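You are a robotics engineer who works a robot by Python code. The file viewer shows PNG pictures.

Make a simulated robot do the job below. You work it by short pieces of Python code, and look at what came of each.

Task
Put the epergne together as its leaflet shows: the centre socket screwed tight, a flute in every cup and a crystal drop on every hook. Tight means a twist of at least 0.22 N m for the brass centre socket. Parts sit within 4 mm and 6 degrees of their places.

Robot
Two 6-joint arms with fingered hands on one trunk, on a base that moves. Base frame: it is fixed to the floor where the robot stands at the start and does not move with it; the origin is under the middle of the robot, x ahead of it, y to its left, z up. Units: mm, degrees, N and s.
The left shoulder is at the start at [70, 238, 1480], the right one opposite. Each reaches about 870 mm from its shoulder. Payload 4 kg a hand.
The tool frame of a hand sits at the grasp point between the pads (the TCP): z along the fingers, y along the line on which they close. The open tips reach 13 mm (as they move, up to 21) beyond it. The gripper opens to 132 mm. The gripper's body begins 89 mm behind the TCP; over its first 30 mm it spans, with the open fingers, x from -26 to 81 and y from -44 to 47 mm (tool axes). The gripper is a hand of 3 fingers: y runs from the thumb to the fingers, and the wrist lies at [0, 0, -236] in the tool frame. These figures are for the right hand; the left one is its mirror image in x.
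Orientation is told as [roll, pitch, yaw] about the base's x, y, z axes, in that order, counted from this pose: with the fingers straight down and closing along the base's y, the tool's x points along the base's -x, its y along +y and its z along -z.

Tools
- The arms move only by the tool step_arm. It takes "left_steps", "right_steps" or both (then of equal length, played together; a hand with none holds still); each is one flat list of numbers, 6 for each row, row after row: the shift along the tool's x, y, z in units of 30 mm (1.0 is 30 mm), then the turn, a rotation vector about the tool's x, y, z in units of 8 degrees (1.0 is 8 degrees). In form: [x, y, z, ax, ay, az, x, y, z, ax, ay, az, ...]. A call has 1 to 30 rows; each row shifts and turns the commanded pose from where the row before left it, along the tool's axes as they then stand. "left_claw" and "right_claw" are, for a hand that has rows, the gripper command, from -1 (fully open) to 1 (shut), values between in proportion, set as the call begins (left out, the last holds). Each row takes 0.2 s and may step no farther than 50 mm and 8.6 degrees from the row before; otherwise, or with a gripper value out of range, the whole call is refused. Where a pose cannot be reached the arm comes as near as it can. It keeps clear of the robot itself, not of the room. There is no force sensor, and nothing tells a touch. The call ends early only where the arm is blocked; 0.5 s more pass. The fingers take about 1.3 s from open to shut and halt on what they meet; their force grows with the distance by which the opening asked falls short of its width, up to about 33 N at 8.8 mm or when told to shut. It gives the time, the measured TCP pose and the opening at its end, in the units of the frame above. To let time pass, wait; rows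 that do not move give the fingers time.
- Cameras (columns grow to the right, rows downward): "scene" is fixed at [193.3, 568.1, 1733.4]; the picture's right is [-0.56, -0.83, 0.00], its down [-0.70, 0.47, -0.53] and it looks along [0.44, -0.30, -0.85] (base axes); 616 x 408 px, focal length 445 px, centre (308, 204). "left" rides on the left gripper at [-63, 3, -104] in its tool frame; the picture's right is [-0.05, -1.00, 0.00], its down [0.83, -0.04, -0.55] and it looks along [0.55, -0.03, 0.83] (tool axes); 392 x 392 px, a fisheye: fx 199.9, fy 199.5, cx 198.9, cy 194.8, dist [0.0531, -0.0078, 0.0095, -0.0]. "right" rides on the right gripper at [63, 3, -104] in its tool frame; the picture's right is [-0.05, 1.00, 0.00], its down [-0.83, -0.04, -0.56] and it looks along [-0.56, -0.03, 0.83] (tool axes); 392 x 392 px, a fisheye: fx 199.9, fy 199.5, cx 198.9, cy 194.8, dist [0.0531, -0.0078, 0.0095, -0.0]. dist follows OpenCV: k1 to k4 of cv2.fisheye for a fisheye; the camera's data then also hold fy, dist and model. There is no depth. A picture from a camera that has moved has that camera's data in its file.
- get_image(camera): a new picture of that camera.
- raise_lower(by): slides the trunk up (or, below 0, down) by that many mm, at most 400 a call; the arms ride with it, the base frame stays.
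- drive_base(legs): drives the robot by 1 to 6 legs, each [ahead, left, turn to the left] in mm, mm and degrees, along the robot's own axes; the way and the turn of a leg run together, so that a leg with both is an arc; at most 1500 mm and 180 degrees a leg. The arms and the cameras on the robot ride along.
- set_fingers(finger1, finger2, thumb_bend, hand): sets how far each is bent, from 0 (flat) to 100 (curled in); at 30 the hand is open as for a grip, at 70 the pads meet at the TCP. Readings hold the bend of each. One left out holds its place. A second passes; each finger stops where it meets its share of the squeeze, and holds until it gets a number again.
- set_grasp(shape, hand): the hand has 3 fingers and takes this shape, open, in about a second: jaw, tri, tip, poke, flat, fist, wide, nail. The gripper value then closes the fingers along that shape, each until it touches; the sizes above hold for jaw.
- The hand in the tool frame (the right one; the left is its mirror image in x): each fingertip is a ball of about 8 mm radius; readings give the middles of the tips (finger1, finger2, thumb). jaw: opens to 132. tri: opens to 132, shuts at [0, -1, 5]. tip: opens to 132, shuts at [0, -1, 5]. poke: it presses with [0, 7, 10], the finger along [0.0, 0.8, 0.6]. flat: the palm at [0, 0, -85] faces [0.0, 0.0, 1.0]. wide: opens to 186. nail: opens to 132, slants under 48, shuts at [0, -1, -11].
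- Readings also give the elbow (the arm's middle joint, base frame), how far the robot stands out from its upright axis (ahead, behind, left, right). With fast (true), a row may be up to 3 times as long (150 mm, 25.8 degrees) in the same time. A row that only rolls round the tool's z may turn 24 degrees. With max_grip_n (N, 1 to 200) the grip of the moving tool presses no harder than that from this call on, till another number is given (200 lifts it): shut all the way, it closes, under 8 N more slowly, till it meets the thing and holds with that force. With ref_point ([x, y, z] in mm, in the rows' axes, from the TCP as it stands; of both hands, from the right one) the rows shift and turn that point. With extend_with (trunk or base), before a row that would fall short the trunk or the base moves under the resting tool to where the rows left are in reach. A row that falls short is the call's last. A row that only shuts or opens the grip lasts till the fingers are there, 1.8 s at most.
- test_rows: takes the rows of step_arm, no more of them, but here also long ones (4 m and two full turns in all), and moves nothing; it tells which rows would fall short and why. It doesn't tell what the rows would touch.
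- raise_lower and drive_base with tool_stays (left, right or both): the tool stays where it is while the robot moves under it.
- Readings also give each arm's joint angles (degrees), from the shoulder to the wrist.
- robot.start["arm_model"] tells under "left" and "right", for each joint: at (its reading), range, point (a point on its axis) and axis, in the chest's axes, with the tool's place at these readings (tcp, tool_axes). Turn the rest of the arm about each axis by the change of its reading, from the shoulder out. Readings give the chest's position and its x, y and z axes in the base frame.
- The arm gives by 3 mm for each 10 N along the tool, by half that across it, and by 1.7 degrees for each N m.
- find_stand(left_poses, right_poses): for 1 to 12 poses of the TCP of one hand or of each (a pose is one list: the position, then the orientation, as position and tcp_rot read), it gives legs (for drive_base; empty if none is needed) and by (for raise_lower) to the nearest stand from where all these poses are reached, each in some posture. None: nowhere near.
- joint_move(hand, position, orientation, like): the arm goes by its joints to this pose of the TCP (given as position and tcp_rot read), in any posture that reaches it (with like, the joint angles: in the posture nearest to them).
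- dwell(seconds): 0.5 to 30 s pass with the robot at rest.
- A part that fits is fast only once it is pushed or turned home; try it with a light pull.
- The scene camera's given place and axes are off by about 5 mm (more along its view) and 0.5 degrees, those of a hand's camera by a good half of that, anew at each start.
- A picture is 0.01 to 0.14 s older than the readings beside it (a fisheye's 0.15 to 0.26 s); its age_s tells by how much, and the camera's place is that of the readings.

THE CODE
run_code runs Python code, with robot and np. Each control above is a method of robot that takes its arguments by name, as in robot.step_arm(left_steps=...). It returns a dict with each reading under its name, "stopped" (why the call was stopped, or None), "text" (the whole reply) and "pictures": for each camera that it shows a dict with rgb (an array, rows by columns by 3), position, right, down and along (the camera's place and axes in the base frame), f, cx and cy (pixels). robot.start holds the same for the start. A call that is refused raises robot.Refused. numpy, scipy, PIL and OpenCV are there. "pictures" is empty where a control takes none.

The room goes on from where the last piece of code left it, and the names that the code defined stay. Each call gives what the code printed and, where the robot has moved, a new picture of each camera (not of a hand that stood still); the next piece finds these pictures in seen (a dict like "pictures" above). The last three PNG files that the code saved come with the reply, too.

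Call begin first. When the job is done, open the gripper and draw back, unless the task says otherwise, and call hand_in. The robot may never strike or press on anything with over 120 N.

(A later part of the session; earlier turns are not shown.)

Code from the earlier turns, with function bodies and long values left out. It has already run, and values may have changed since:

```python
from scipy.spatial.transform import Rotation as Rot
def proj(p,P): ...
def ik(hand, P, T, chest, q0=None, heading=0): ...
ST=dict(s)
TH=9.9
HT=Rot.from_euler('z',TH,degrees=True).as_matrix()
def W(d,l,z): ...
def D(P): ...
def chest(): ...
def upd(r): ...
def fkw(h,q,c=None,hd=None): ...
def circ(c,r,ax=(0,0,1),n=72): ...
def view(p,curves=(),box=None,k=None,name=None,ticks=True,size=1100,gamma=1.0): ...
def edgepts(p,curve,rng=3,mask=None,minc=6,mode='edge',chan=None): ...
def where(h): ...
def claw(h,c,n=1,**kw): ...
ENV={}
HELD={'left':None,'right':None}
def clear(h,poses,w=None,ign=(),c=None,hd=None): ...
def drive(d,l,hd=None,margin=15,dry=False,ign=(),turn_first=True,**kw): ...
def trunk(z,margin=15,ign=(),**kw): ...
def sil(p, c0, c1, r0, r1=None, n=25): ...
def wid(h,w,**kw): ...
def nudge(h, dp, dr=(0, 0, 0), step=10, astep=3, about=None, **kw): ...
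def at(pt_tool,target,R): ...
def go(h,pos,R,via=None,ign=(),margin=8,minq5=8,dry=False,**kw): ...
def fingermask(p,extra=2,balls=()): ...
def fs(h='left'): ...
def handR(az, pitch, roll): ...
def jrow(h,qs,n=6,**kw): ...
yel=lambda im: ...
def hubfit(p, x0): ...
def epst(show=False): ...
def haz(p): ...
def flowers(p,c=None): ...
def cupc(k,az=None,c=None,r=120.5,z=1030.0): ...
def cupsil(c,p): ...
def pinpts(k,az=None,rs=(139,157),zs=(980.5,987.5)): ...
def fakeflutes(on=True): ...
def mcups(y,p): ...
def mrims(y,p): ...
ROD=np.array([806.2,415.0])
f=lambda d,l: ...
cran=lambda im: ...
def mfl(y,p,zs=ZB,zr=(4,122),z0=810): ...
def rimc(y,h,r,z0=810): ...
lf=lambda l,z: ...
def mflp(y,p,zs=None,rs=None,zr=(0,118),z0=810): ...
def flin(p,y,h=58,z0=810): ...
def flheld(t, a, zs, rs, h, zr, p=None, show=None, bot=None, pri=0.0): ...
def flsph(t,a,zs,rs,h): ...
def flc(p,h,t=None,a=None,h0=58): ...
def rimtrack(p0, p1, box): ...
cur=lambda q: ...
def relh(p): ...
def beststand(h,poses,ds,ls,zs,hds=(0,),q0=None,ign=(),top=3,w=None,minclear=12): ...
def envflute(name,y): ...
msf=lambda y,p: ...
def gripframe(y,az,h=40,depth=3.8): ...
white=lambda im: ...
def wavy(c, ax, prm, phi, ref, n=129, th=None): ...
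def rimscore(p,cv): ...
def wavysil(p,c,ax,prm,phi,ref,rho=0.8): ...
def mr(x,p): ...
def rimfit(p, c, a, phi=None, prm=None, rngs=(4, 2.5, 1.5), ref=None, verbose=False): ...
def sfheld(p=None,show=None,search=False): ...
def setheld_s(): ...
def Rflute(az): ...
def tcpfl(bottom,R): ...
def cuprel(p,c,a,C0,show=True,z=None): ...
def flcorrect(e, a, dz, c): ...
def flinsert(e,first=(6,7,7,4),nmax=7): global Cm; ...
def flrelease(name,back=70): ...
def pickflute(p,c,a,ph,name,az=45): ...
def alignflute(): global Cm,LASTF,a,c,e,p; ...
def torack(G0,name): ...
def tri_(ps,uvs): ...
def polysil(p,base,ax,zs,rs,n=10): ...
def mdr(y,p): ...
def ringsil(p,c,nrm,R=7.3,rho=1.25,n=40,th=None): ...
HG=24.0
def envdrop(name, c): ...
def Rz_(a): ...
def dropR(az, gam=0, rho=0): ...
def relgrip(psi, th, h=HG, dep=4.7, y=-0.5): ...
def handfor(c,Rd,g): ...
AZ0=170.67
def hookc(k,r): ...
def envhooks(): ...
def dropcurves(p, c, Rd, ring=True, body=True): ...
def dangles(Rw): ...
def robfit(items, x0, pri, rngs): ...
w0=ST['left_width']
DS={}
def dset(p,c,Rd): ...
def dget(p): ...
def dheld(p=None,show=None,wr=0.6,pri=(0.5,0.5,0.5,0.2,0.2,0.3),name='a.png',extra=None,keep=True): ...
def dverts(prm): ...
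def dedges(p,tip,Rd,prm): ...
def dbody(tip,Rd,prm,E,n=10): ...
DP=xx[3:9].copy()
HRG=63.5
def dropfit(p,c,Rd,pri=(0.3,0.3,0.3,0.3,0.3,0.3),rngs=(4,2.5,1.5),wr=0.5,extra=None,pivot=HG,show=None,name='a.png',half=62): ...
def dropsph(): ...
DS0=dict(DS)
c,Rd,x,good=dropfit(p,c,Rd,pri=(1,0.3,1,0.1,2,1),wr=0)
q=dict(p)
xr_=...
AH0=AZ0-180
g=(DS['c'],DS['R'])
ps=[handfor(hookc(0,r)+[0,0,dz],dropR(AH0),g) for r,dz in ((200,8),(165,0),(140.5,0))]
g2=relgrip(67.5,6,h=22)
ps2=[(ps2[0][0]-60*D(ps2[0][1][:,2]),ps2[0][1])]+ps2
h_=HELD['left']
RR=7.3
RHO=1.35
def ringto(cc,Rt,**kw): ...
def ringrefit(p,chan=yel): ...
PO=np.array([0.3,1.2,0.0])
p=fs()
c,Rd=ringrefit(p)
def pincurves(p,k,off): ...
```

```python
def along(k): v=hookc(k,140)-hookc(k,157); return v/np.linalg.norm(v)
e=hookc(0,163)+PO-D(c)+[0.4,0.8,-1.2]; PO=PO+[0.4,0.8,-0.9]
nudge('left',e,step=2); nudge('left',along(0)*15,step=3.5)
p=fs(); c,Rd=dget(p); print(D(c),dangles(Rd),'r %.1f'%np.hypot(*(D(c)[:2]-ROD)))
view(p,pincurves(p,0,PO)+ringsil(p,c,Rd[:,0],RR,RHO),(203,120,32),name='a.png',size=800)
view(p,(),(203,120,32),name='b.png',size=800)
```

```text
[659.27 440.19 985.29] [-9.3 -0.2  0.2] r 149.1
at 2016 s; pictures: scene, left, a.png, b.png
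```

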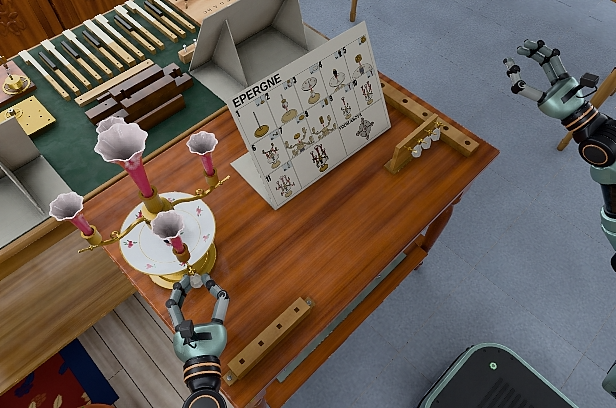

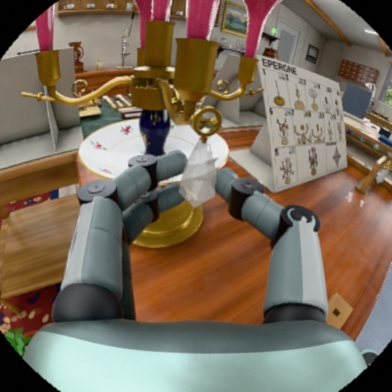

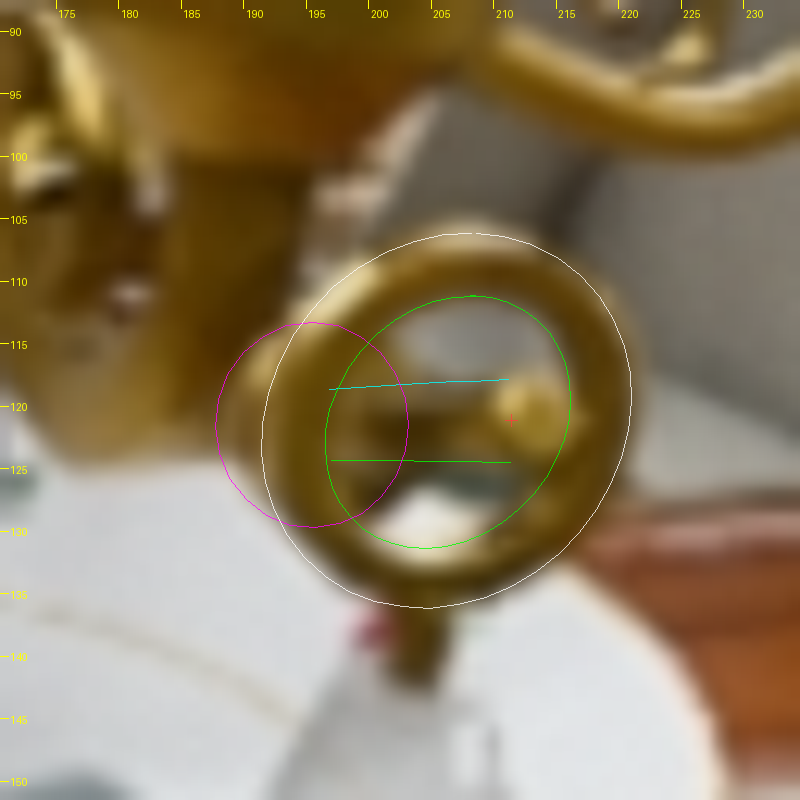

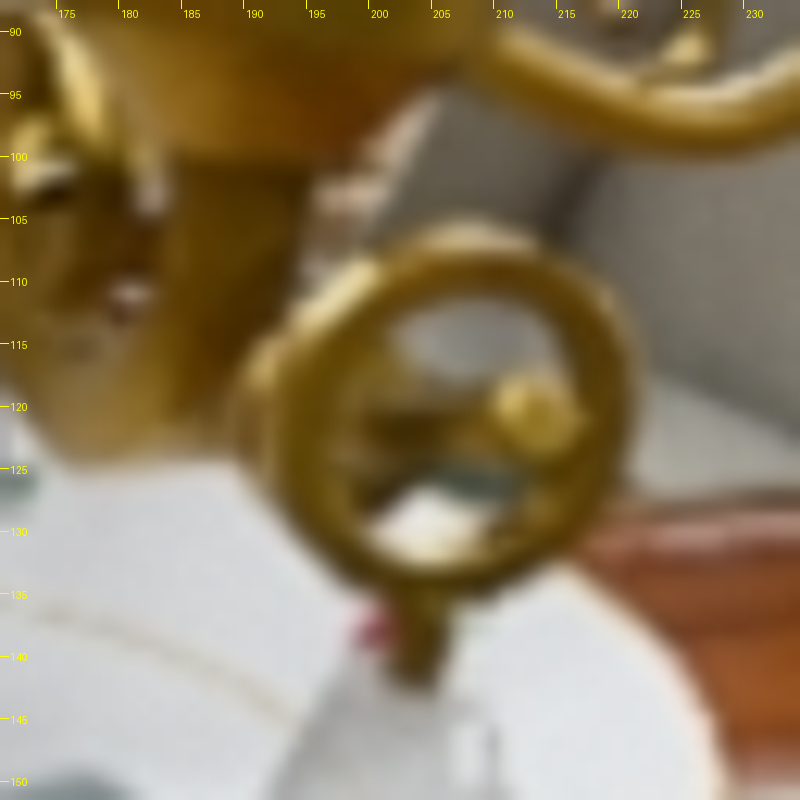

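```python
PO=PO+[-0.15,-0.6,0.1]
nudge('left',along(0)*8+[-0.1,-0.7,0],step=3); nudge('left',(0,0,-3.2),step=2)
p=fs(); c,Rd=dget(p); print(D(c),dangles(Rd),'r %.1f'%np.hypot(*(D(c)[:2]-ROD)))
view(p,pincurves(p,0,PO)+ringsil(p,c,Rd[:,0],RR,RHO),(203,120,32),name='a.png',size=800)
view(p,(),(203,120,32),name='b.png',size=800)
```

```text
[666.53 439.22 978.61] [-9.3 -0.3  0.2] r 141.8
at 2018 s; pictures: scene, left, a.png, b.png
```

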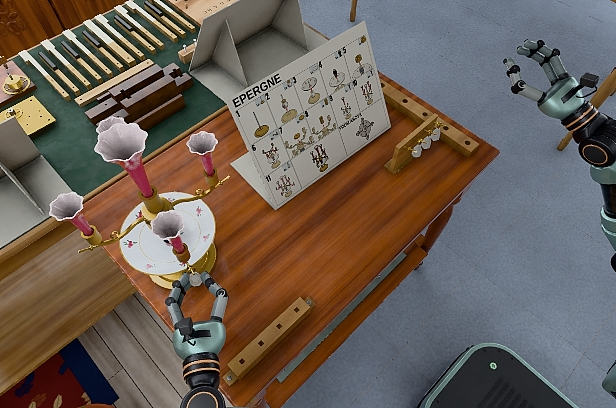

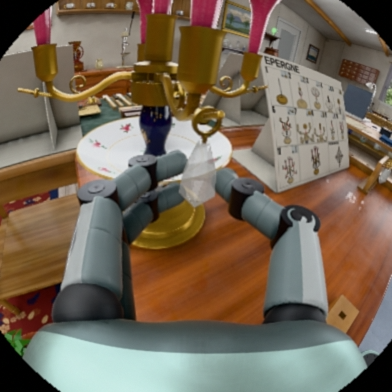

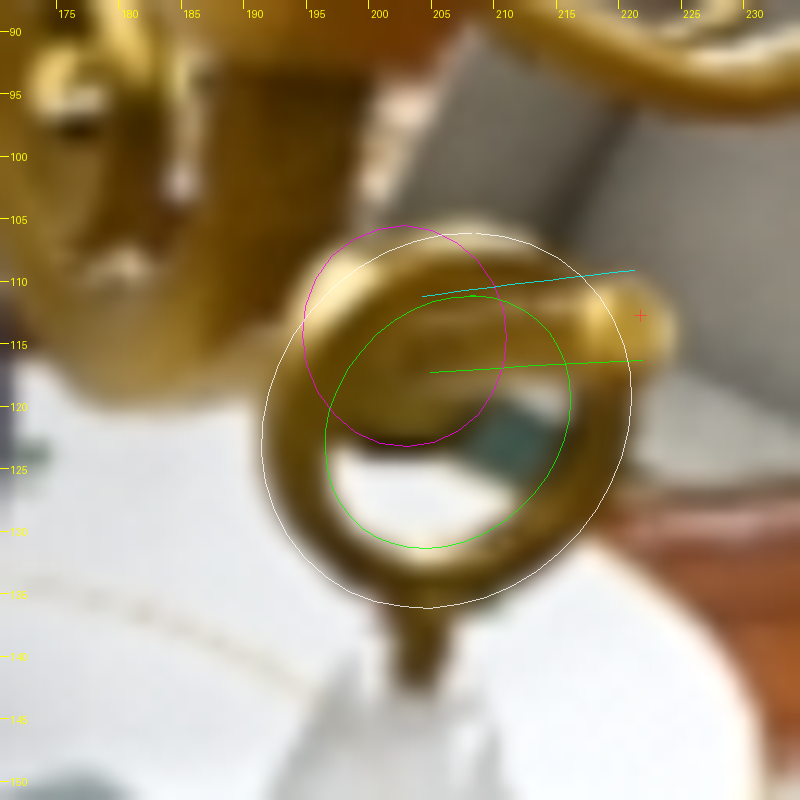

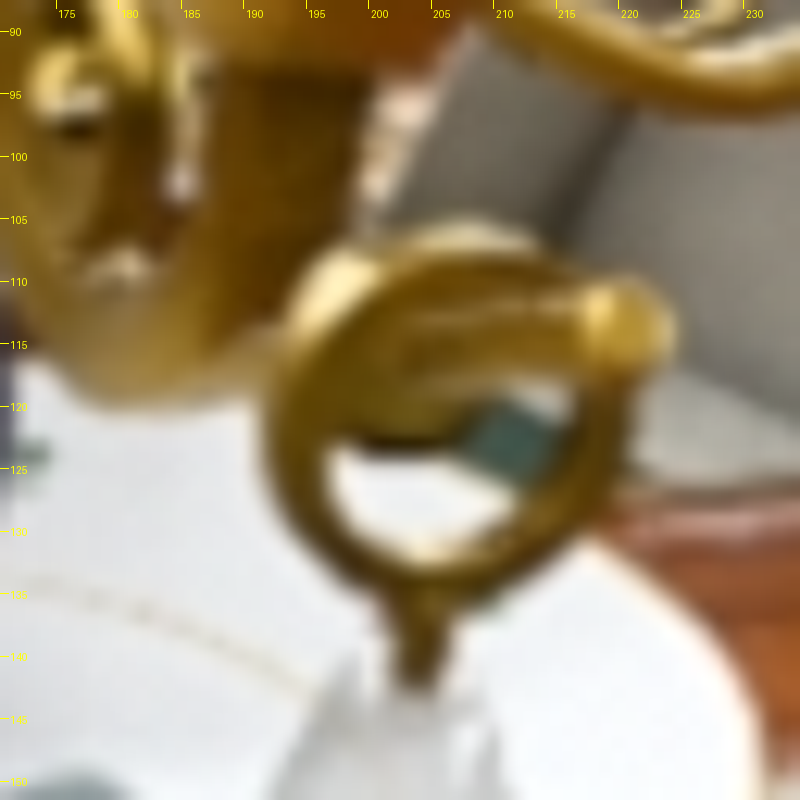

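```python
wid('left',21.5); wid('left',31); HELD['left']=None
p=fs(); view(p,(),(203,150,62),name='b.png',size=800)
zf=D(p['R'][:,2]); nudge('left',-35*zf,step=7)
upd(robot.dwell(seconds=3))
p=fs(); c,Rd,x,good=dropfit(p,W(*(hookc(0,140.5)+PO-[0,0,4.3])),HT@dropR(AH0),pri=(0.3,0.3,0.5,0.5,3,0.3),wr=0.7,show=[]); print(D(c),dangles(Rd),good,'r %.1f'%np.hypot(*(D(c)[:2]-ROD)))
HV=[p]
```

```text
[667.25 440.25 977.17] [-7.9  0.1 -2.3] [42, 30] r 141.2
at 2025 s; pictures: scene, left, b.png, a.png
```

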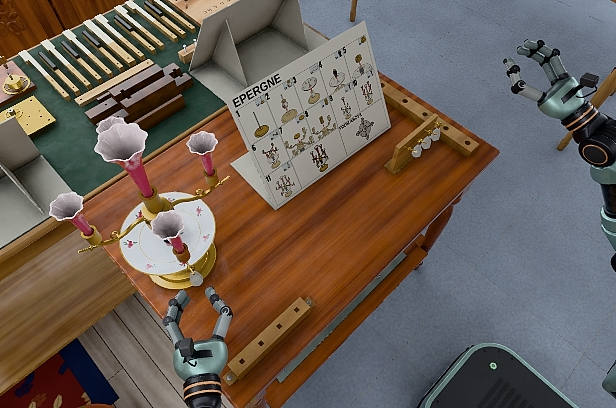

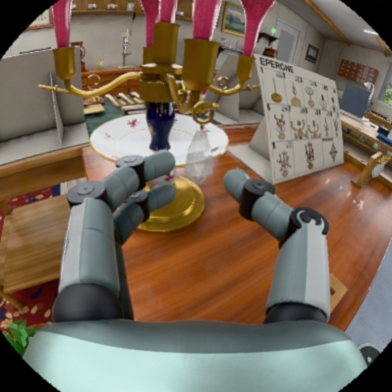

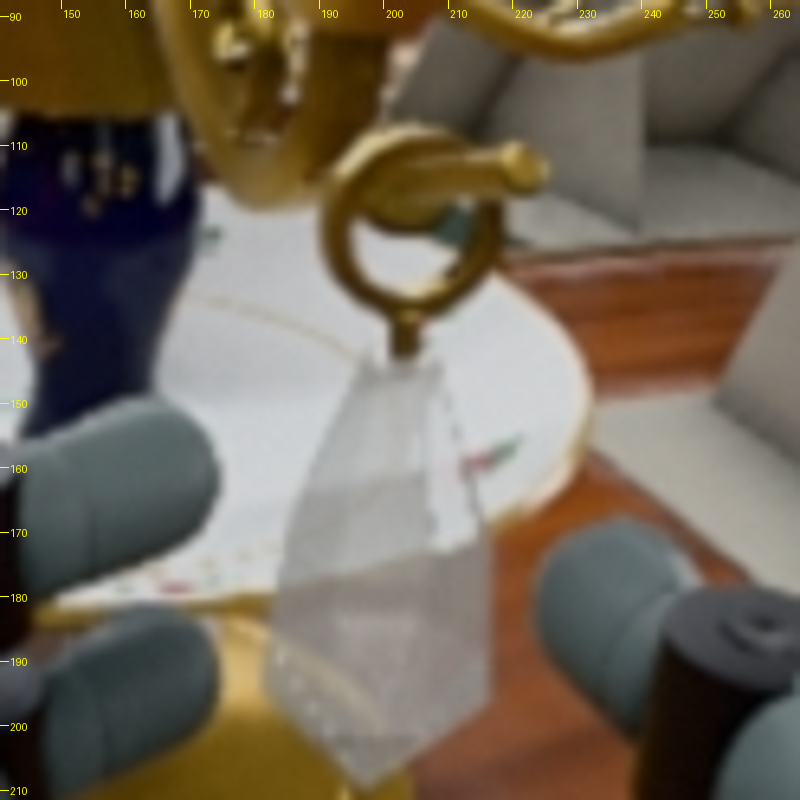

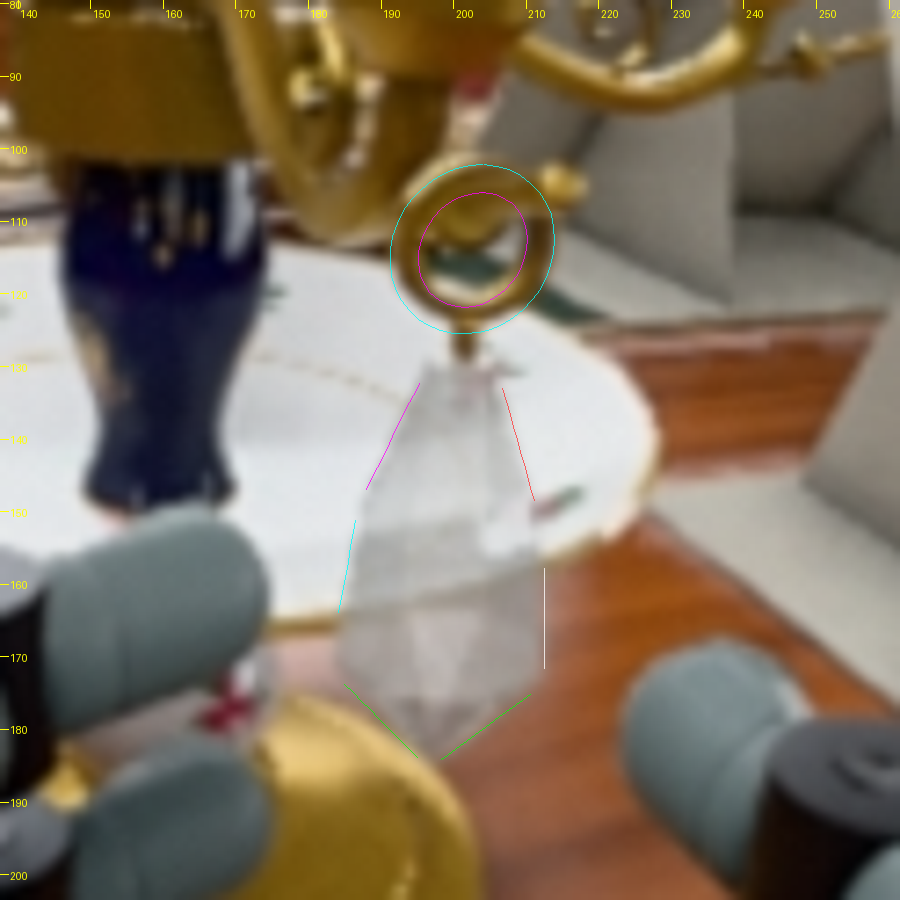

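```python
nudge('left',-55*zf,step=15)
drive(-30,-140,0)
CN=D(c); g2=relgrip(67.5,6,h=22); P2,R2_=handfor(CN,dropR(AH0),g2); z2=D(R2_[:,2])
G=CN-[0,0,HRG-22]
vias=[(G-85*D(handR(a,8,180)[:,2]),handR(a,8,180)) for a in (0,20,40)]
envdrop('dn',CN)
trunk(1125)
go('left',P2-70*z2,R2_,via=vias,step=20,astep=6)
drive(30,-140,0,tool_stays='left',margin=-50); where('left')
go('left',P2-40*z2,R2_,step=10)
p=fs(); c,Rd,x,good=dropfit(p,W(*CN),HT@dropR(AH0),pri=(0.3,0.3,0.5,3,3,0.2),wr=0.7,show=pincurves(p,0,PO)); print(D(c),dangles(Rd),good,'r %.1f'%np.hypot(*(D(c)[:2]-ROD)))
view(p,(),(*proj(p,c[None])[0],36),name='b.png',size=900)
```

```text
base d -38 l -137 heading -0.2 chest z 1159
base d -38 l -138 heading -0.2 chest z 1126
Traceback (most recent call last):
  File "code343", line 8, in <module>
    go('left',P2-70*z2,R2_,via=vias,step=20,astep=6)
    ~~^^^^^^^^^^^^^^^^^^^^^^^^^^^^^^^^^^^^^^^^^^^^^^
  File "code62", line 14, in go
    if E.max()>2 or np.abs(Q[:,5]).min()<minq5 or dq>35 or bad: raise RuntimeError('plan bad: '+msg+' min %s max %s'%(Q.min(0),Q.max(0)))
                                                                ^^^^^^^^^^^^^^^^^^^^^^^^^^^^^^^^^^^^^^^^^^^^^^^^^^^^^^^^^^^^^^^^^^^^^^^^^
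RuntimeError: plan bad: err 122.3 minq5 0 dq 59 qend [-54. 130.   0. 105. 164.  72.  69.] clear {} | left hand would fall short: row 2, 3, 4, 5, 6, 7, 8, 9 (row 2: joint 4 at its end (1 is at the shoulder); short by 5.0 mm and 2.0 degrees; another posture of the arm reaches the last pose; with extend_with the robot looks for a place from which the rows are in min [-53.98  57.55   0.    66.35 119.18 -47.6   -2.89] max [ 12.04 129.99   0.   107.78 164.    71.6   69.  ]
at 2029 s; pictures: scene, right, left
```

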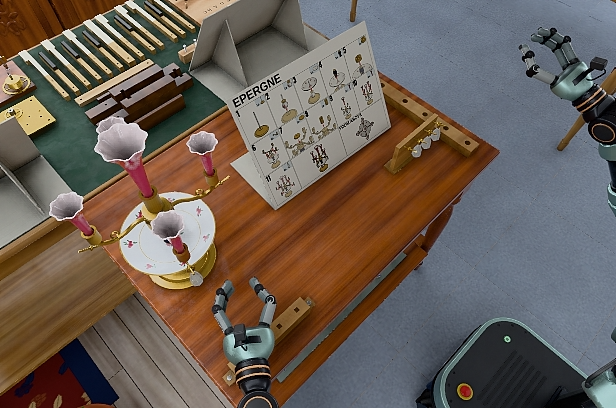

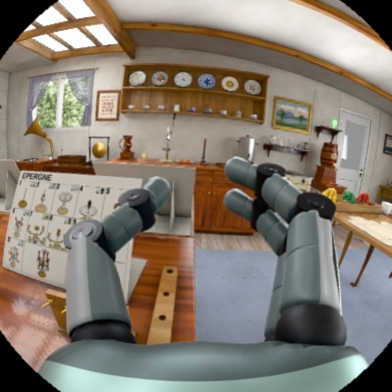

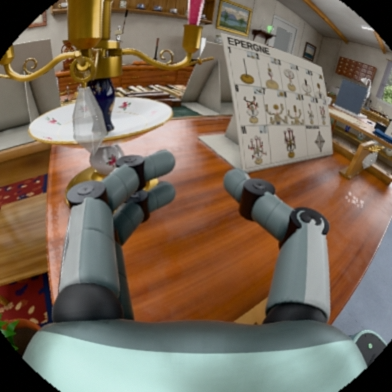

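```python
where('left'); trunk(1230)
c_=chest()[0]-[0,0,105]
qg,e=ik('left',W(*(P2-85*z2)),R2_,c_,[12,21,0,109,-48,-73,146],chest()[1]); print(qg.round(0),e)
q0=np.array(ST['left_joint angles']); qm=(q0+qg)/2; qm[5]=-45; qm[1]=25; qm[3]=110; qm[0]=3
jrow('left',[qm,qg],n=8,dry=True)
for t in np.linspace(0,1,5):
    print(D(fkw('left',q0+(qm-q0)*t)[0]).round(0),D(fkw('left',qm+(qg-qm)*t)[0]).round(0))
```

```text
left dlz [603.7 381.9 915.9] rpy [-37.7 -83.8   6. ] w 30.2 q [16.8, 55.0, 0.0, 61.7, 136.0, -54.9, 6.7]
base d -38 l -137 heading -0.2 chest z 1229
[ 26.  11.   0.  91. -58. -65. 147.] 2.7120397484073185e-13
err 0.0 minq5 45 dq 6 qend [ 26.  11.   0.  91. -58. -65. 147.] clear {}
[ 602.  381. 1022.] [592. 132. 938.]
[602. 284. 946.] [625. 200. 930.]
[596. 212. 905.] [640. 270. 947.]
[594. 162. 901.] [638. 328. 987.]
[592. 132. 938.] [ 620.  365. 1050.]
at 2031 s; pictures: scene, right, left
```

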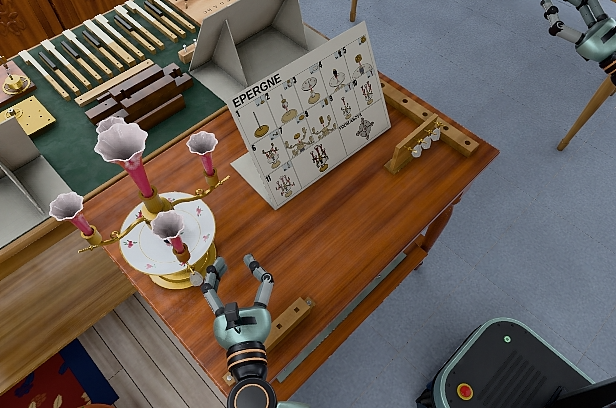

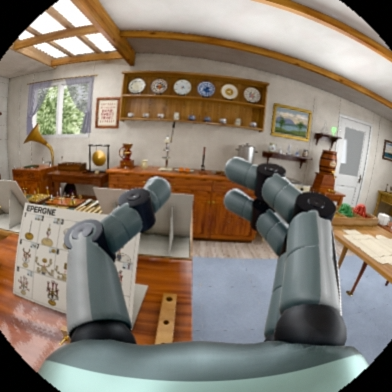

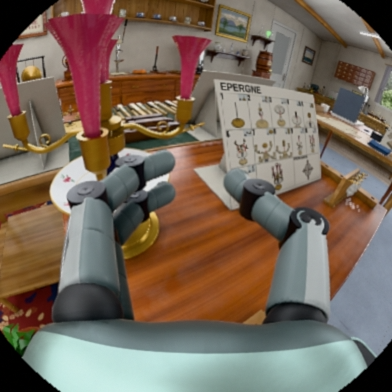

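```python
jrow('left',[qm,qg],n=8,step=25,astep=7); where('left')
trunk(1125)
drive(30,-140,0,tool_stays='left',margin=-50); where('left')
go('left',P2-40*z2,R2_,step=10)
p=fs(); c,Rd,x,good=dropfit(p,W(*CN),HT@dropR(AH0),pri=(0.3,0.3,0.5,3,3,0.2),wr=0.7,show=pincurves(p,0,PO)); print(D(c),dangles(Rd),good,'r %.1f'%np.hypot(*(D(c)[:2]-ROD)))
view(p,(),(*proj(p,c[None])[0],36),name='b.png',size=900)
```

```text
left dlz [ 618.6  363.6 1050. ] rpy [ -0.6 -84.1  58.7] w 30.3 q [25.0, 11.2, 0.0, 92.5, -57.4, -65.7, 146.4]
base d -38 l -137 heading -0.2 chest z 1125
base d 35 l -141 heading -0.1 chest z 1125
left dlz [618.8 363.6 945.7] rpy [  0.  -84.   58.2] w 30.3 q [13.7, 15.8, 0.0, 108.3, -52.7, -71.3, 144.3]
[667.68 438.8  976.39] [-4.9  0.2  0.1] [35, 35] r 140.5
at 2045 s; pictures: scene, right, left, a.png, b.png
```

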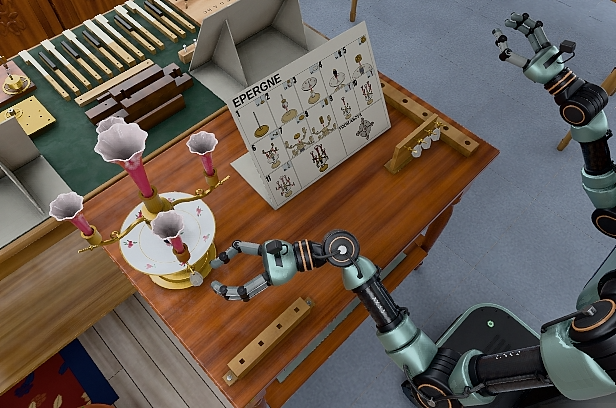

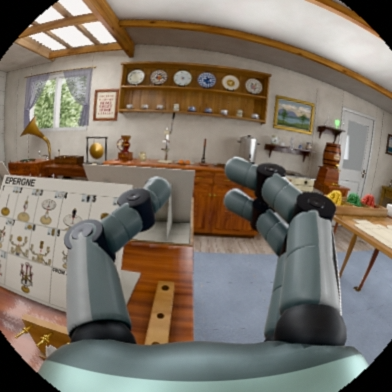

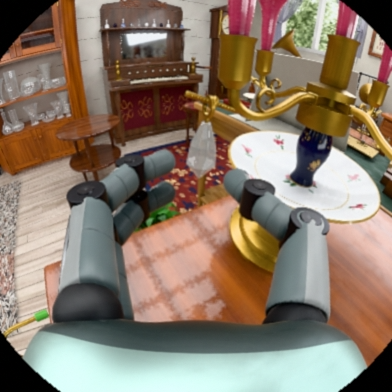

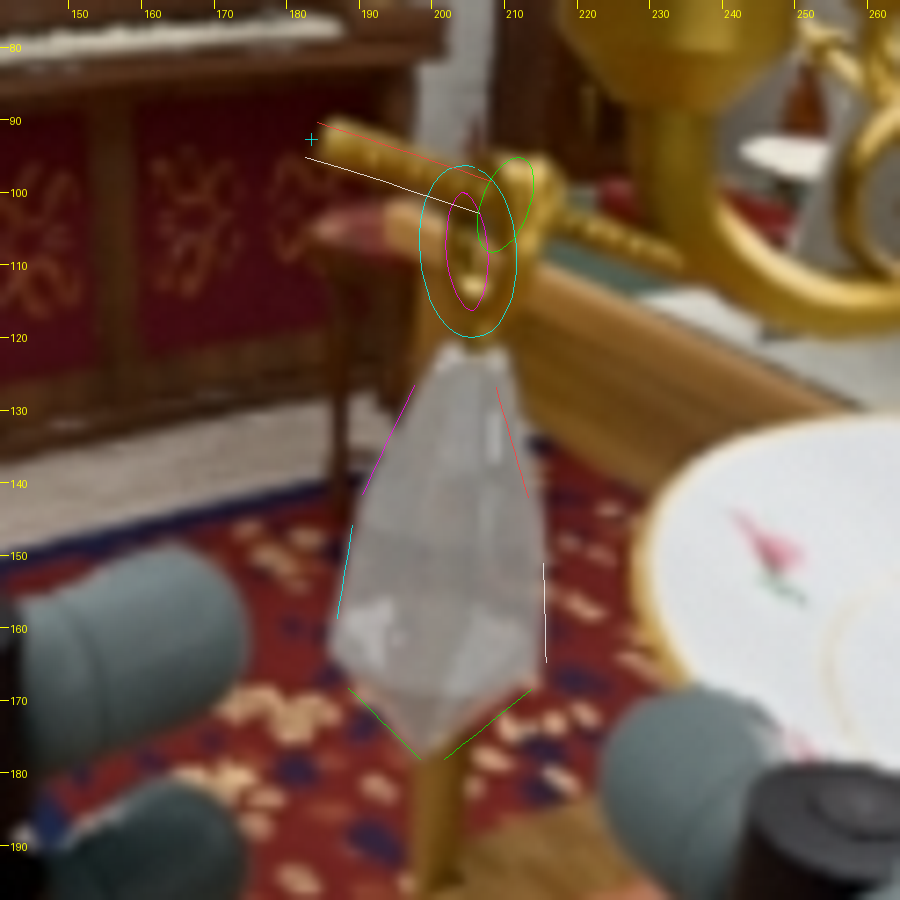

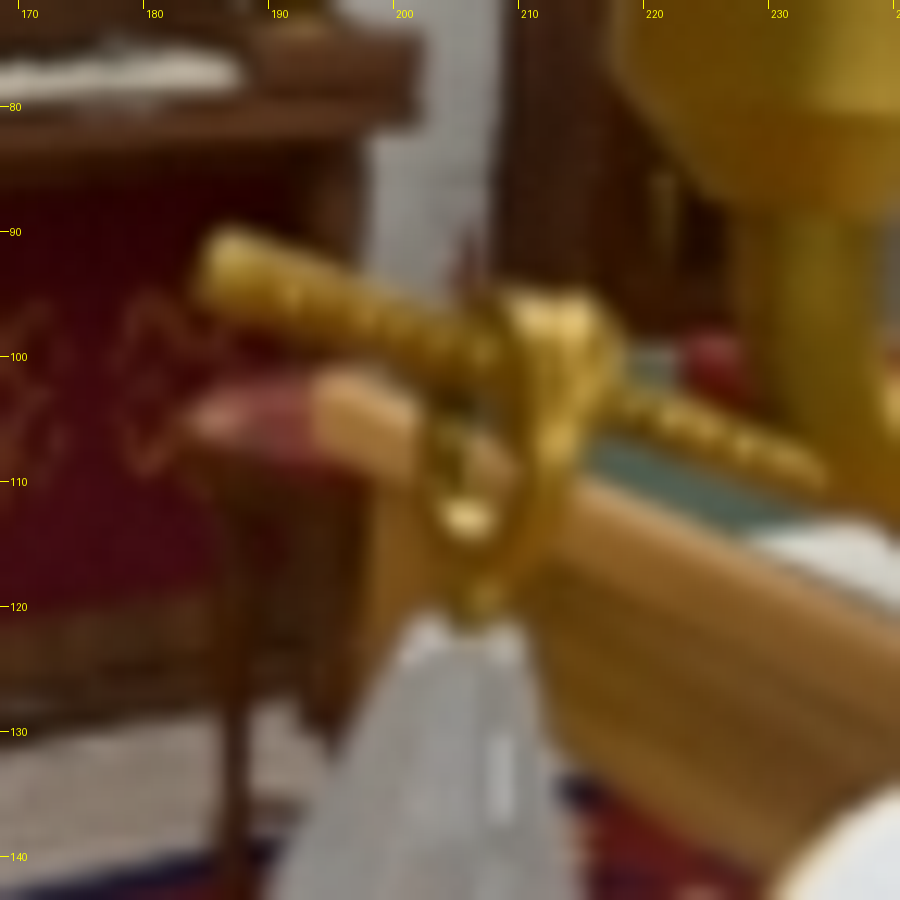

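```python
RT_,RCOL,RREST=155.3,135.0,138.6
def pincurves(p,k,off):
    tip,base,collar=hookc(k,RT_)+off,hookc(k,RCOL+2)+off,hookc(k,RCOL)+off
    return sil(p,W(*base),W(*tip),1.8,n=12)+[circ(W(*collar),5.0,W(*(tip-base)),n=24),W(*tip)[None]]
PO=np.array([0.1,0.8,-0.2])
def dropfit(p,c,Rd,pri=(0.3,0.3,0.3,0.3,0.3,0.3),rngs=(4,2.5,1.5),wr=0.5,extra=None,pivot=HG,show=None,name='a.png',half=62,chan=None):
    q=dict(p); q['mask']=fingermask(p,extra=0.0) if extra is None else fingermask(p,extra=0.0)&extra
    g0=c-(HRG-pivot)*Rd[:,2]; E=dedges(p,c-HRG*Rd[:,2],Rd,DP)
    def geo(x):
        R=Rd@Rot.from_rotvec(np.radians(x[3:])).as_matrix(); return g0+Rd@x[:3]+(HRG-pivot)*R[:,2],R
    def mb(x,p): c_,R=geo(x); return dbody(c_-HRG*R[:,2],R,DP,E)
    def mg(x,p): c_,R=geo(x); return ringsil(p,c_,R[:,0],RR,RHO)
    items=[(q,mb,1.0,{'chan':chan})]+([(q,mg,wr,{'maxr':1.6})] if wr else [])
    x=robfit(items,np.zeros(6),pri,rngs)
    c2,R2=geo(x); good=[]
    for m in (mb,mg):
        n_=0
        for cv in m(x,p):
            e,n,ok=edgepts(p,cv,1.5,q['mask']); n_+=int((ok&(np.abs(((proj(p,cv)-e)*n).sum(1))<0.6)).sum())
        good.append(n_)
    if show is not None: view(p,mb(x,p)+mg(x,p)+show,(*proj(p,(c2-22*R2[:,2])[None])[0],half),name=name,size=900)
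    return c2,R2,x,good
bch=lambda im:im[...,2]
CN=hookc(0,RREST)+PO-[0,0,4.3]; print(CN)
for i in range(4):
    p=fs(); c,Rd,x,good=dropfit(p,W(*CN),HT@dropR(AH0),pri=(0.3,0.5,0.5,1,0.1,3),wr=0,chan=bch,pivot=HRG,show=pincurves(p,0,PO)); print(D(c).round(1),dangles(Rd),good)
```

```text
[669.53 438.27 977.98]
[670.  437.8 978.5] [-9.3  4.3 -0.1] [53, 34]
[670.  437.6 978.6] [-9.3  4.4 -0.1] [53, 40]
[670.  437.8 978.6] [-9.3  4.3 -0.1] [53, 42]
[669.9 437.7 978.6] [-9.3  4.3 -0.1] [53, 39]
at 2047 s; pictures: scene, a.png
```

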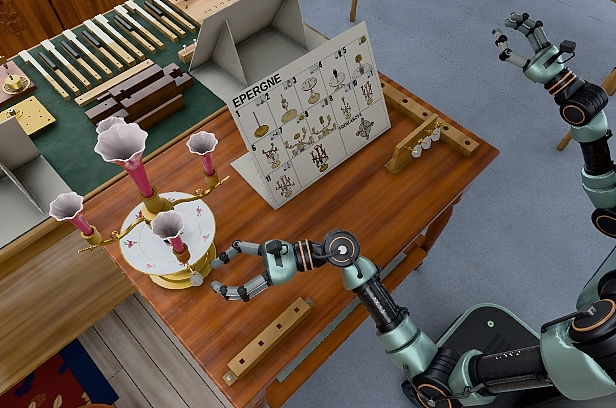

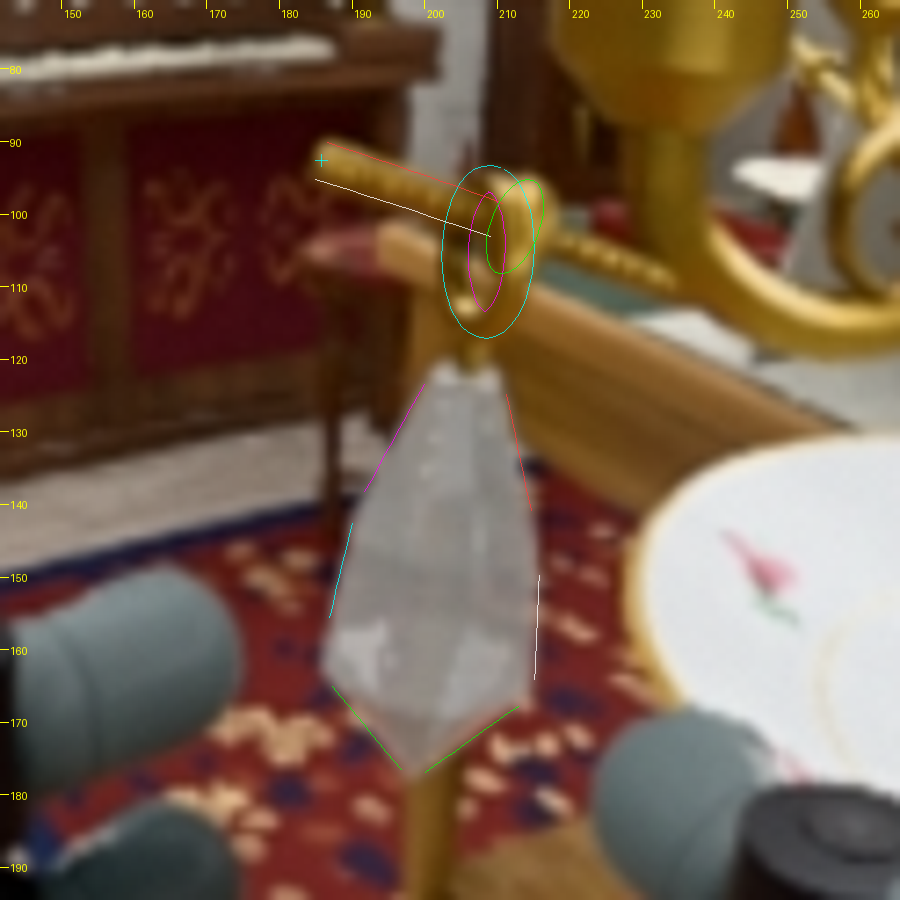

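```python
ENV.pop('dn',None)
def regrip(c,Rd,hg=22,az=AH0+67.5,pitch=6):
    global p,w0
    Rh=handR(az,pitch,180); tgt=np.array([0,0.0,4.5]); G=D(c-(HRG-hg)*Rd[:,2])
    go('left',at(tgt+[0,0,14],G,Rh),Rh,step=7)
    for i in range(3):
        p=fs(); c,Rd,x,good=dropfit(p,c,Rd,pri=(0.5,0.8,0.5,2,0.3,3),wr=0,chan=bch,pivot=HRG,show=[],name='b.png')
        tg=p['R'].T@(c-(HRG-hg)*Rd[:,2]-p['P']); print(D(c).round(1),dangles(Rd),good,'grip pt',tg.round(1))
        if np.abs(tg-tgt).max()<0.7: break
        nudge('left',D(p['R']@(tg-tgt)),step=4)
    dset(p,c,Rd)
    claw('left',1.0,max_grip_n=4); w0=ST['left_width']; print(w0,ST['left_fingertips'])
    return dheld(show=[],wr=0,pri=(0.4,0.8,0.5,1,0.1,1))
p,c,Rd=regrip(c,Rd)
```

```text
[670.1 437.6 978.3] [-9.3  4.5 -0.2] [59, 30] grip pt [ 0.1  0.4 19.3]
[669.1 438.2 978.3] [-9.4  4.8 -0.2] [54, 32] grip pt [-0.3  0.8  4.7]
[669.6 438.2 978. ] [-9.4  4.4 -0.2] [57, 27] grip pt [ 0.2 -0.4  4.6]
16.8 [[-12.0, 17.2, 5.4], [12.1, 15.6, 5.2], [-0.8, -16.3, 4.1]]
ring [670.  438.7 978. ] az,gam,rho [-9.4  6.6 -0. ] change [-1.3  0.8  0.1  0.2  2.2  0. ] grip pt [-2.   1.   4.6] good [35, 36]
at 2053 s; pictures: scene, left, b.png, a.png
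```

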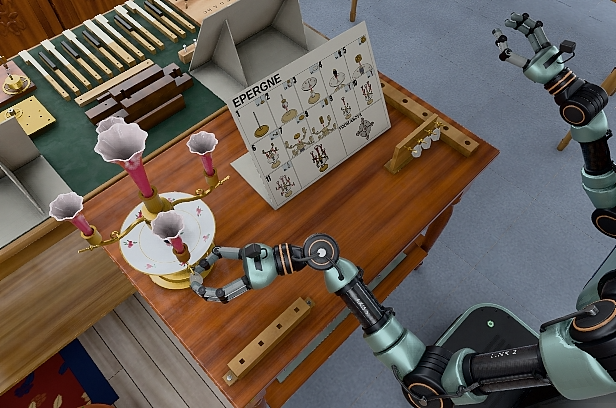

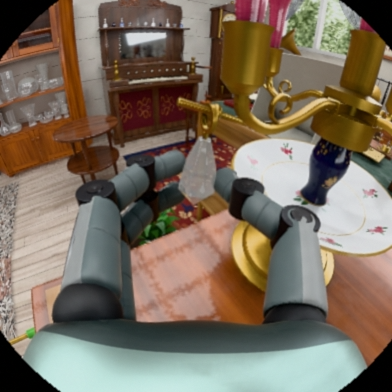

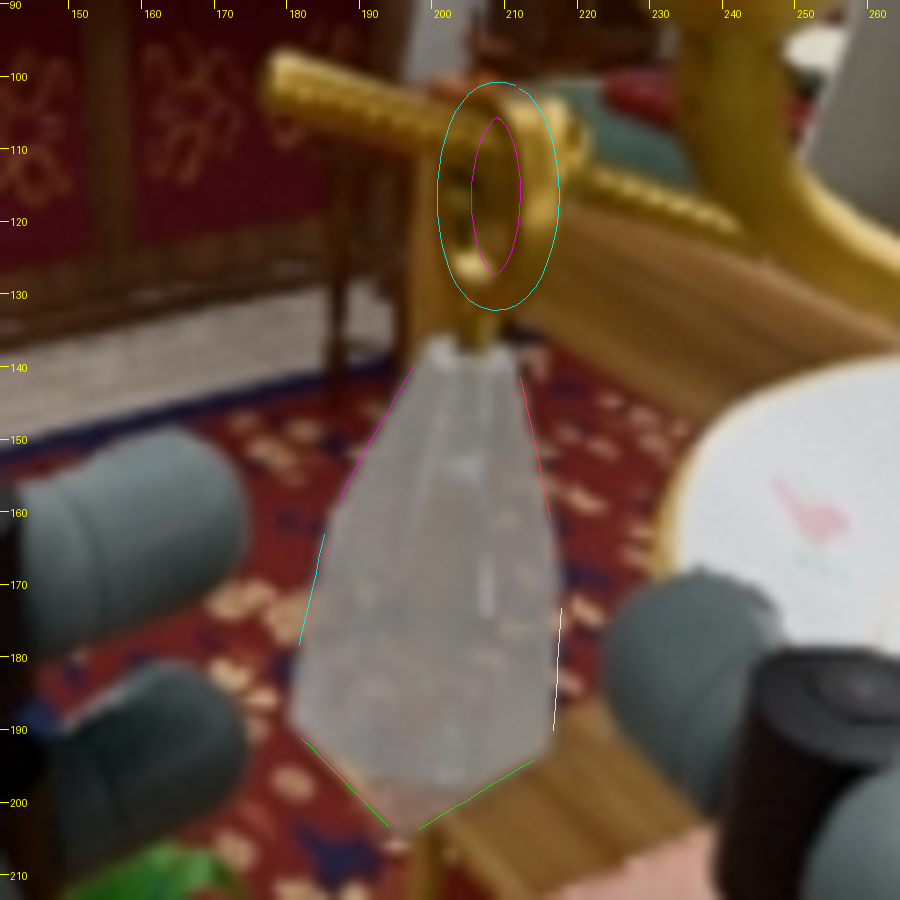

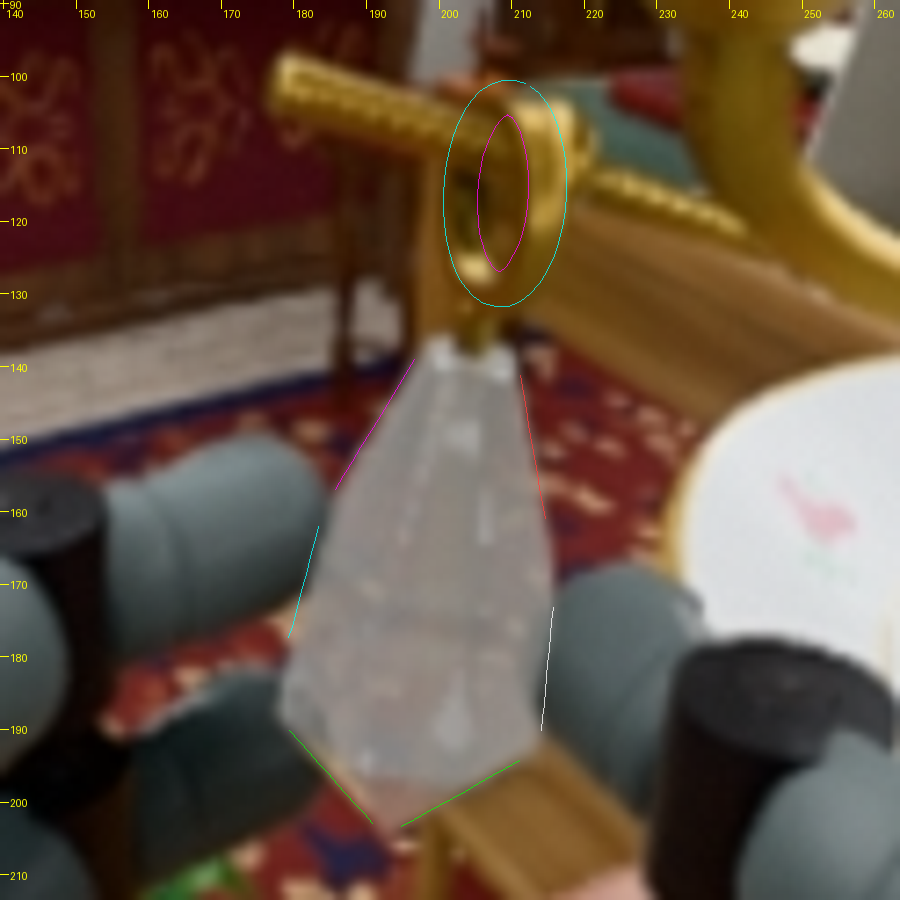

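```python
def unthread(k):
    wid('left',w0-3.3,max_grip_n=12); print(ST['left_width'],ST['left_fingertips'])
    o=-along(k); kw=dict(wr=0,pri=(0.4,1.5,0.5,1.5,0.1,1.5))
    nudge('left',o*1.5+[0,0,4.3],step=2); dheld(**kw)
    nudge('left',o*10,step=3.5); dheld(show=pincurves(p,k,PO),name='b.png',**kw)
    nudge('left',o*22,step=4); r=dheld(show=[],**kw); dropsph(); return r
p,c,Rd=unthread(0)
```

```text
15.3 [[-11.8, 16.4, 5.2], [11.9, 16.9, 4.6], [-0.1, -15.7, 3.9]]
ring [669.5 440.2 983. ] az,gam,rho [-9.4  7.1  0. ] change [ 0.3  0.1 -0.1  0.   0.5 -0. ] grip pt [-1.9  0.8  4.8] good [35, 32]
ring [660.1 440.5 987.1] az,gam,rho [-9.3  7.1  0. ] change [ 0.1  0.1 -0.1  0.   0.  -0. ] grip pt [-1.8  0.8  4.9] good [36, 33]
ring [639.  444.8 993.6] az,gam,rho [-9.4  6.9  0.1] change [ 0.1  0.  -0.2 -0.  -0.2 -0. ] grip pt [-1.6  0.7  5. ] good [38, 31]
at 2060 s; pictures: scene, left, b.png, a.png
```

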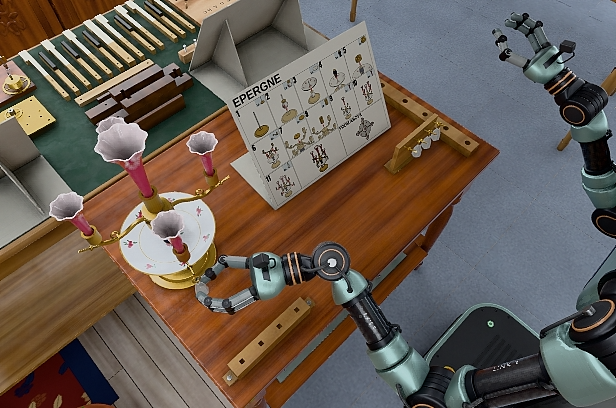

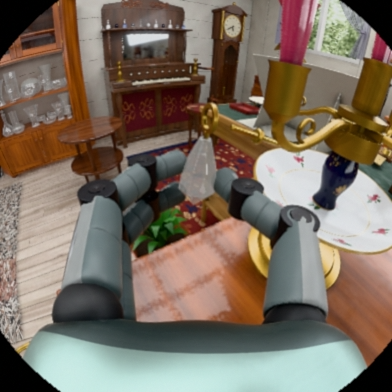

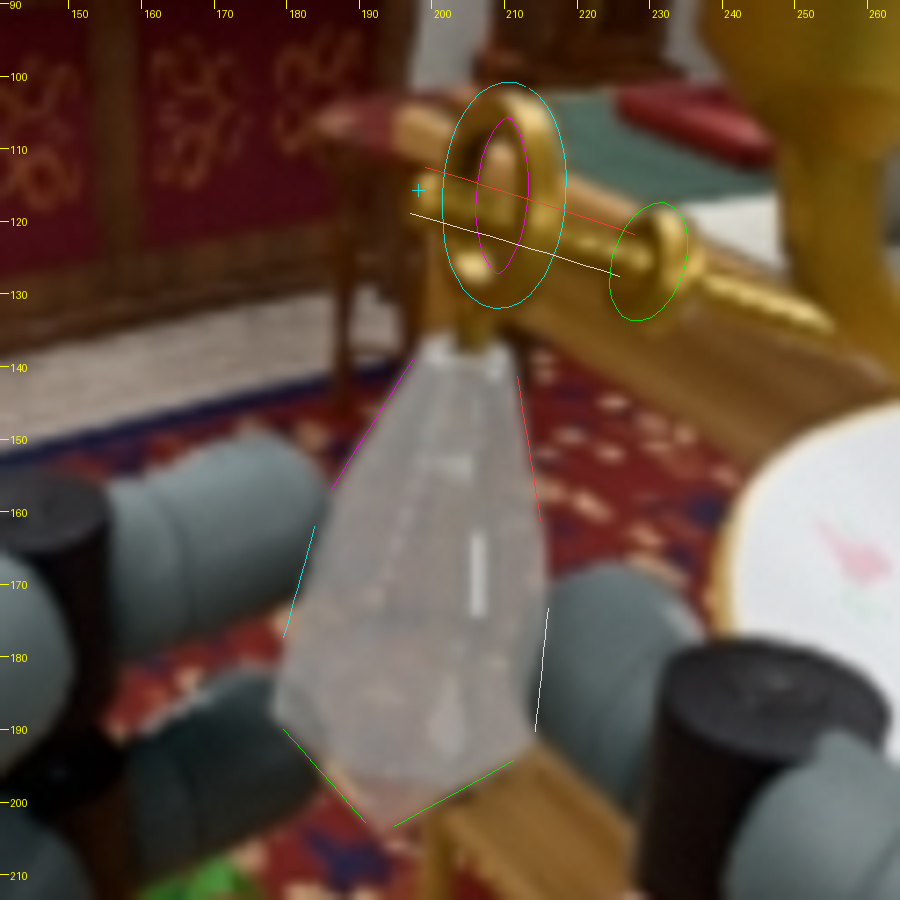

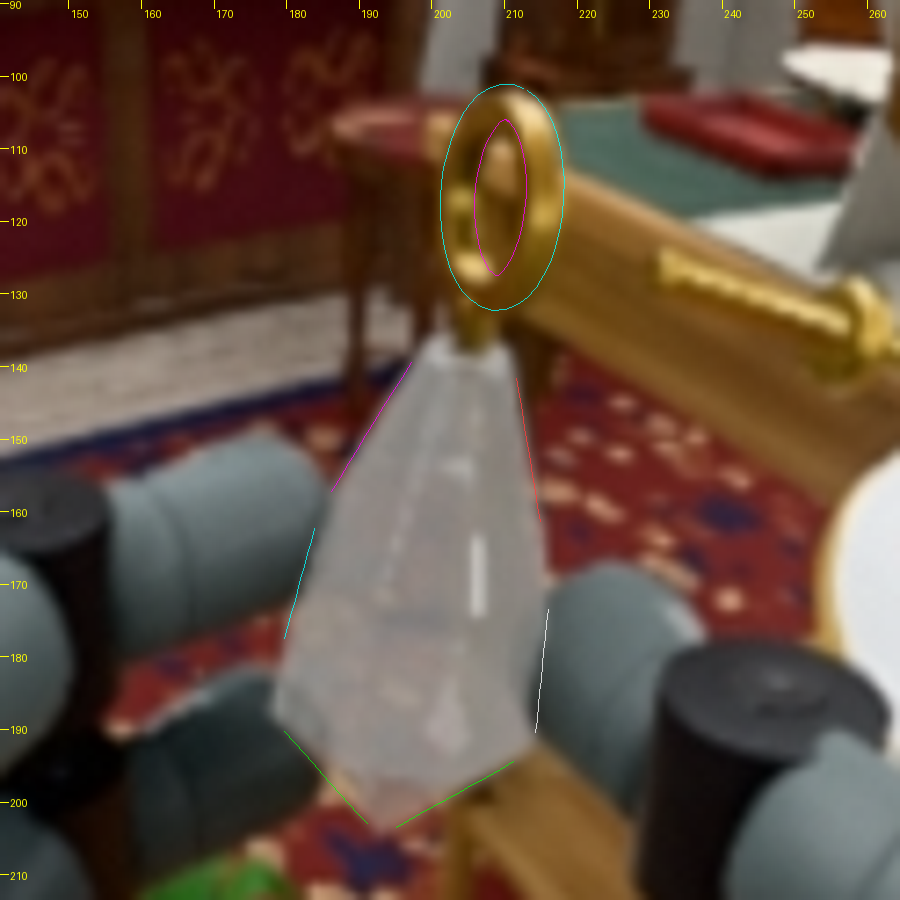

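```python
envhooks()
def evalfar(gam,rho,yaw=0,stand=(225,-140,0,1180),w=30):
    Rd=dropR(AH0+yaw,gam,rho); g=(DS['c'],DS['R'])
    ps=[handfor(hookc(2,r)-[0,0,dz],Rd,g) for r,dz in ((168,0),(150,0),(140,0),(140,4))]
    out=[]; c=W(stand[0],stand[1],stand[3])+W(3,0,0); q=[35,10,0,70,-45,-70,145]
    for P_,R_ in ps: q,e=ik('left',W(*P_),R_,c,q,TH+stand[2]); out.append((W(*P_),R_,q))
    h_=HELD['left']; HELD['left']=None; cl=clear('left',out,w=w,c=c,hd=TH+stand[2]); HELD['left']=h_; z=D(ps[0][1][:,2])
    print(gam,rho,yaw,'az %.0f pitch %.0f'%(np.degrees(np.arctan2(z[1],z[0])),-np.degrees(np.arcsin(z[2]))),'e %.0f'%e,out[0][2].round(0),{k:v[:2] for k,v in cl.items() if v[0]<28})
for gam in (2,-3,-8):
    for rho in (-20,-25,-30): evalfar(gam,rho)
for st in [(225,-100,0,1180),(225,-180,0,1180),(225,-140,0,1240),(225,-140,0,1120)]: print(st,end=' '); evalfar(-3,-27,stand=st)
X=ENV['leaflet'].data; print(X.min(0),X.max(0))
```

```text
2 -20 0 az 57 pitch 23 e 0 [ 45.  11.   0.  63. -45. -65. 158.] {'leaflet': (-6.7, 'hand'), 'm2': (6.3, 'fing'), 'dish': (10.2, 'fing'), 'm1': (26.2, 'hand')}
2 -25 0 az 56 pitch 27 e 0 [ 46.  11.   0.  64. -39. -68. 156.] {'leaflet': (1.9, 'hand'), 'm2': (7.3, 'fing'), 'dish': (12.6, 'fing'), 'm1': (24.6, 'hand')}
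2 -30 0 az 55 pitch 32 e 0 [ 48.  12.   0.  64. -34. -71. 155.] {'m2': (8.1, 'fing'), 'leaflet': (11.2, 'hand'), 'dish': (15.3, 'fing'), 'm1': (23.9, 'hand')}
-3 -20 0 az 55 pitch 20 e 0 [ 43.  11.   0.  64. -46. -62. 163.] {'leaflet': (-6.7, 'hand'), 'dish': (8.0, 'fing'), 'm2': (9.1, 'fing'), 'm1': (20.4, 'hand')}
-3 -25 0 az 54 pitch 25 e 0 [ 44.  12.   0.  65. -40. -65. 161.] {'leaflet': (2.9, 'hand'), 'm2': (10.0, 'fing'), 'dish': (10.6, 'fing'), 'm1': (21.9, 'hand')}
-3 -30 0 az 52 pitch 29 e 0 [ 46.  13.   0.  66. -34. -68. 159.] {'m2': (10.7, 'fing'), 'leaflet': (13.2, 'hand'), 'dish': (13.6, 'fing'), 'm1': (19.1, 'hand'), 'f1': (25.0, 'hand')}
-8 -20 0 az 53 pitch 18 e 0 [ 42.  11.   0.  64. -47. -59. 169.] {'leaflet': (-7.3, 'hand'), 'dish': (5.1, 'fing'), 'm2': (11.9, 'fing'), 'm1': (15.5, 'hand')}
-8 -25 0 az 52 pitch 23 e 0 [ 43.  12.   0.  66. -40. -62. 166.] {'leaflet': (3.2, 'hand'), 'dish': (8.5, 'fing'), 'm2': (12.6, 'fing'), 'm1': (18.5, 'hand')}
-8 -30 0 az 50 pitch 27 e 0 [ 44.  13.   0.  68. -34. -65. 163.] {'dish': (12.0, 'fing'), 'm2': (13.3, 'fing'), 'leaflet': (14.6, 'hand'), 'm1': (15.3, 'hand'), 'f1': (22.4, 'hand')}
(225, -100, 0, 1180) -3 -27 0 az 53 pitch 27 e 0 [ 44.   7.   0.  68. -42. -69. 161.] {'leaflet': (7.0, 'hand'), 'm2': (10.3, 'fing'), 'dish': (11.9, 'fing'), 'm1': (20.6, 'hand')}
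(225, -180, 0, 1180) -3 -27 0 az 53 pitch 27 e 0 [ 46.  16.   0.  62. -33. -63. 160.] {'leaflet': (7.0, 'hand'), 'm2': (10.3, 'fing'), 'dish': (11.9, 'fing'), 'm1': (20.6, 'hand')}
(225, -140, 0, 1240) -3 -27 0 az 53 pitch 27 e 0 [ 42.  11.   0.  59. -41. -60. 167.] {'leaflet': (7.0, 'hand'), 'm2': (10.3, 'fing'), 'dish': (11.9, 'fing'), 'm1': (20.6, 'hand')}
(225, -140, 0, 1120) -3 -27 0 az 53 pitch 27 e 0 [ 49.  12.   0.  69. -35. -72. 154.] {'leaflet': (7.0, 'hand'), 'm2': (10.3, 'fing'), 'dish': (11.9, 'fing'), 'm1': (20.6, 'hand')}
[ 729.04 -262.    780.  ] [ 945.  172. 1048.]
at 2060 s; pictures: none, as the robot has not moved
```

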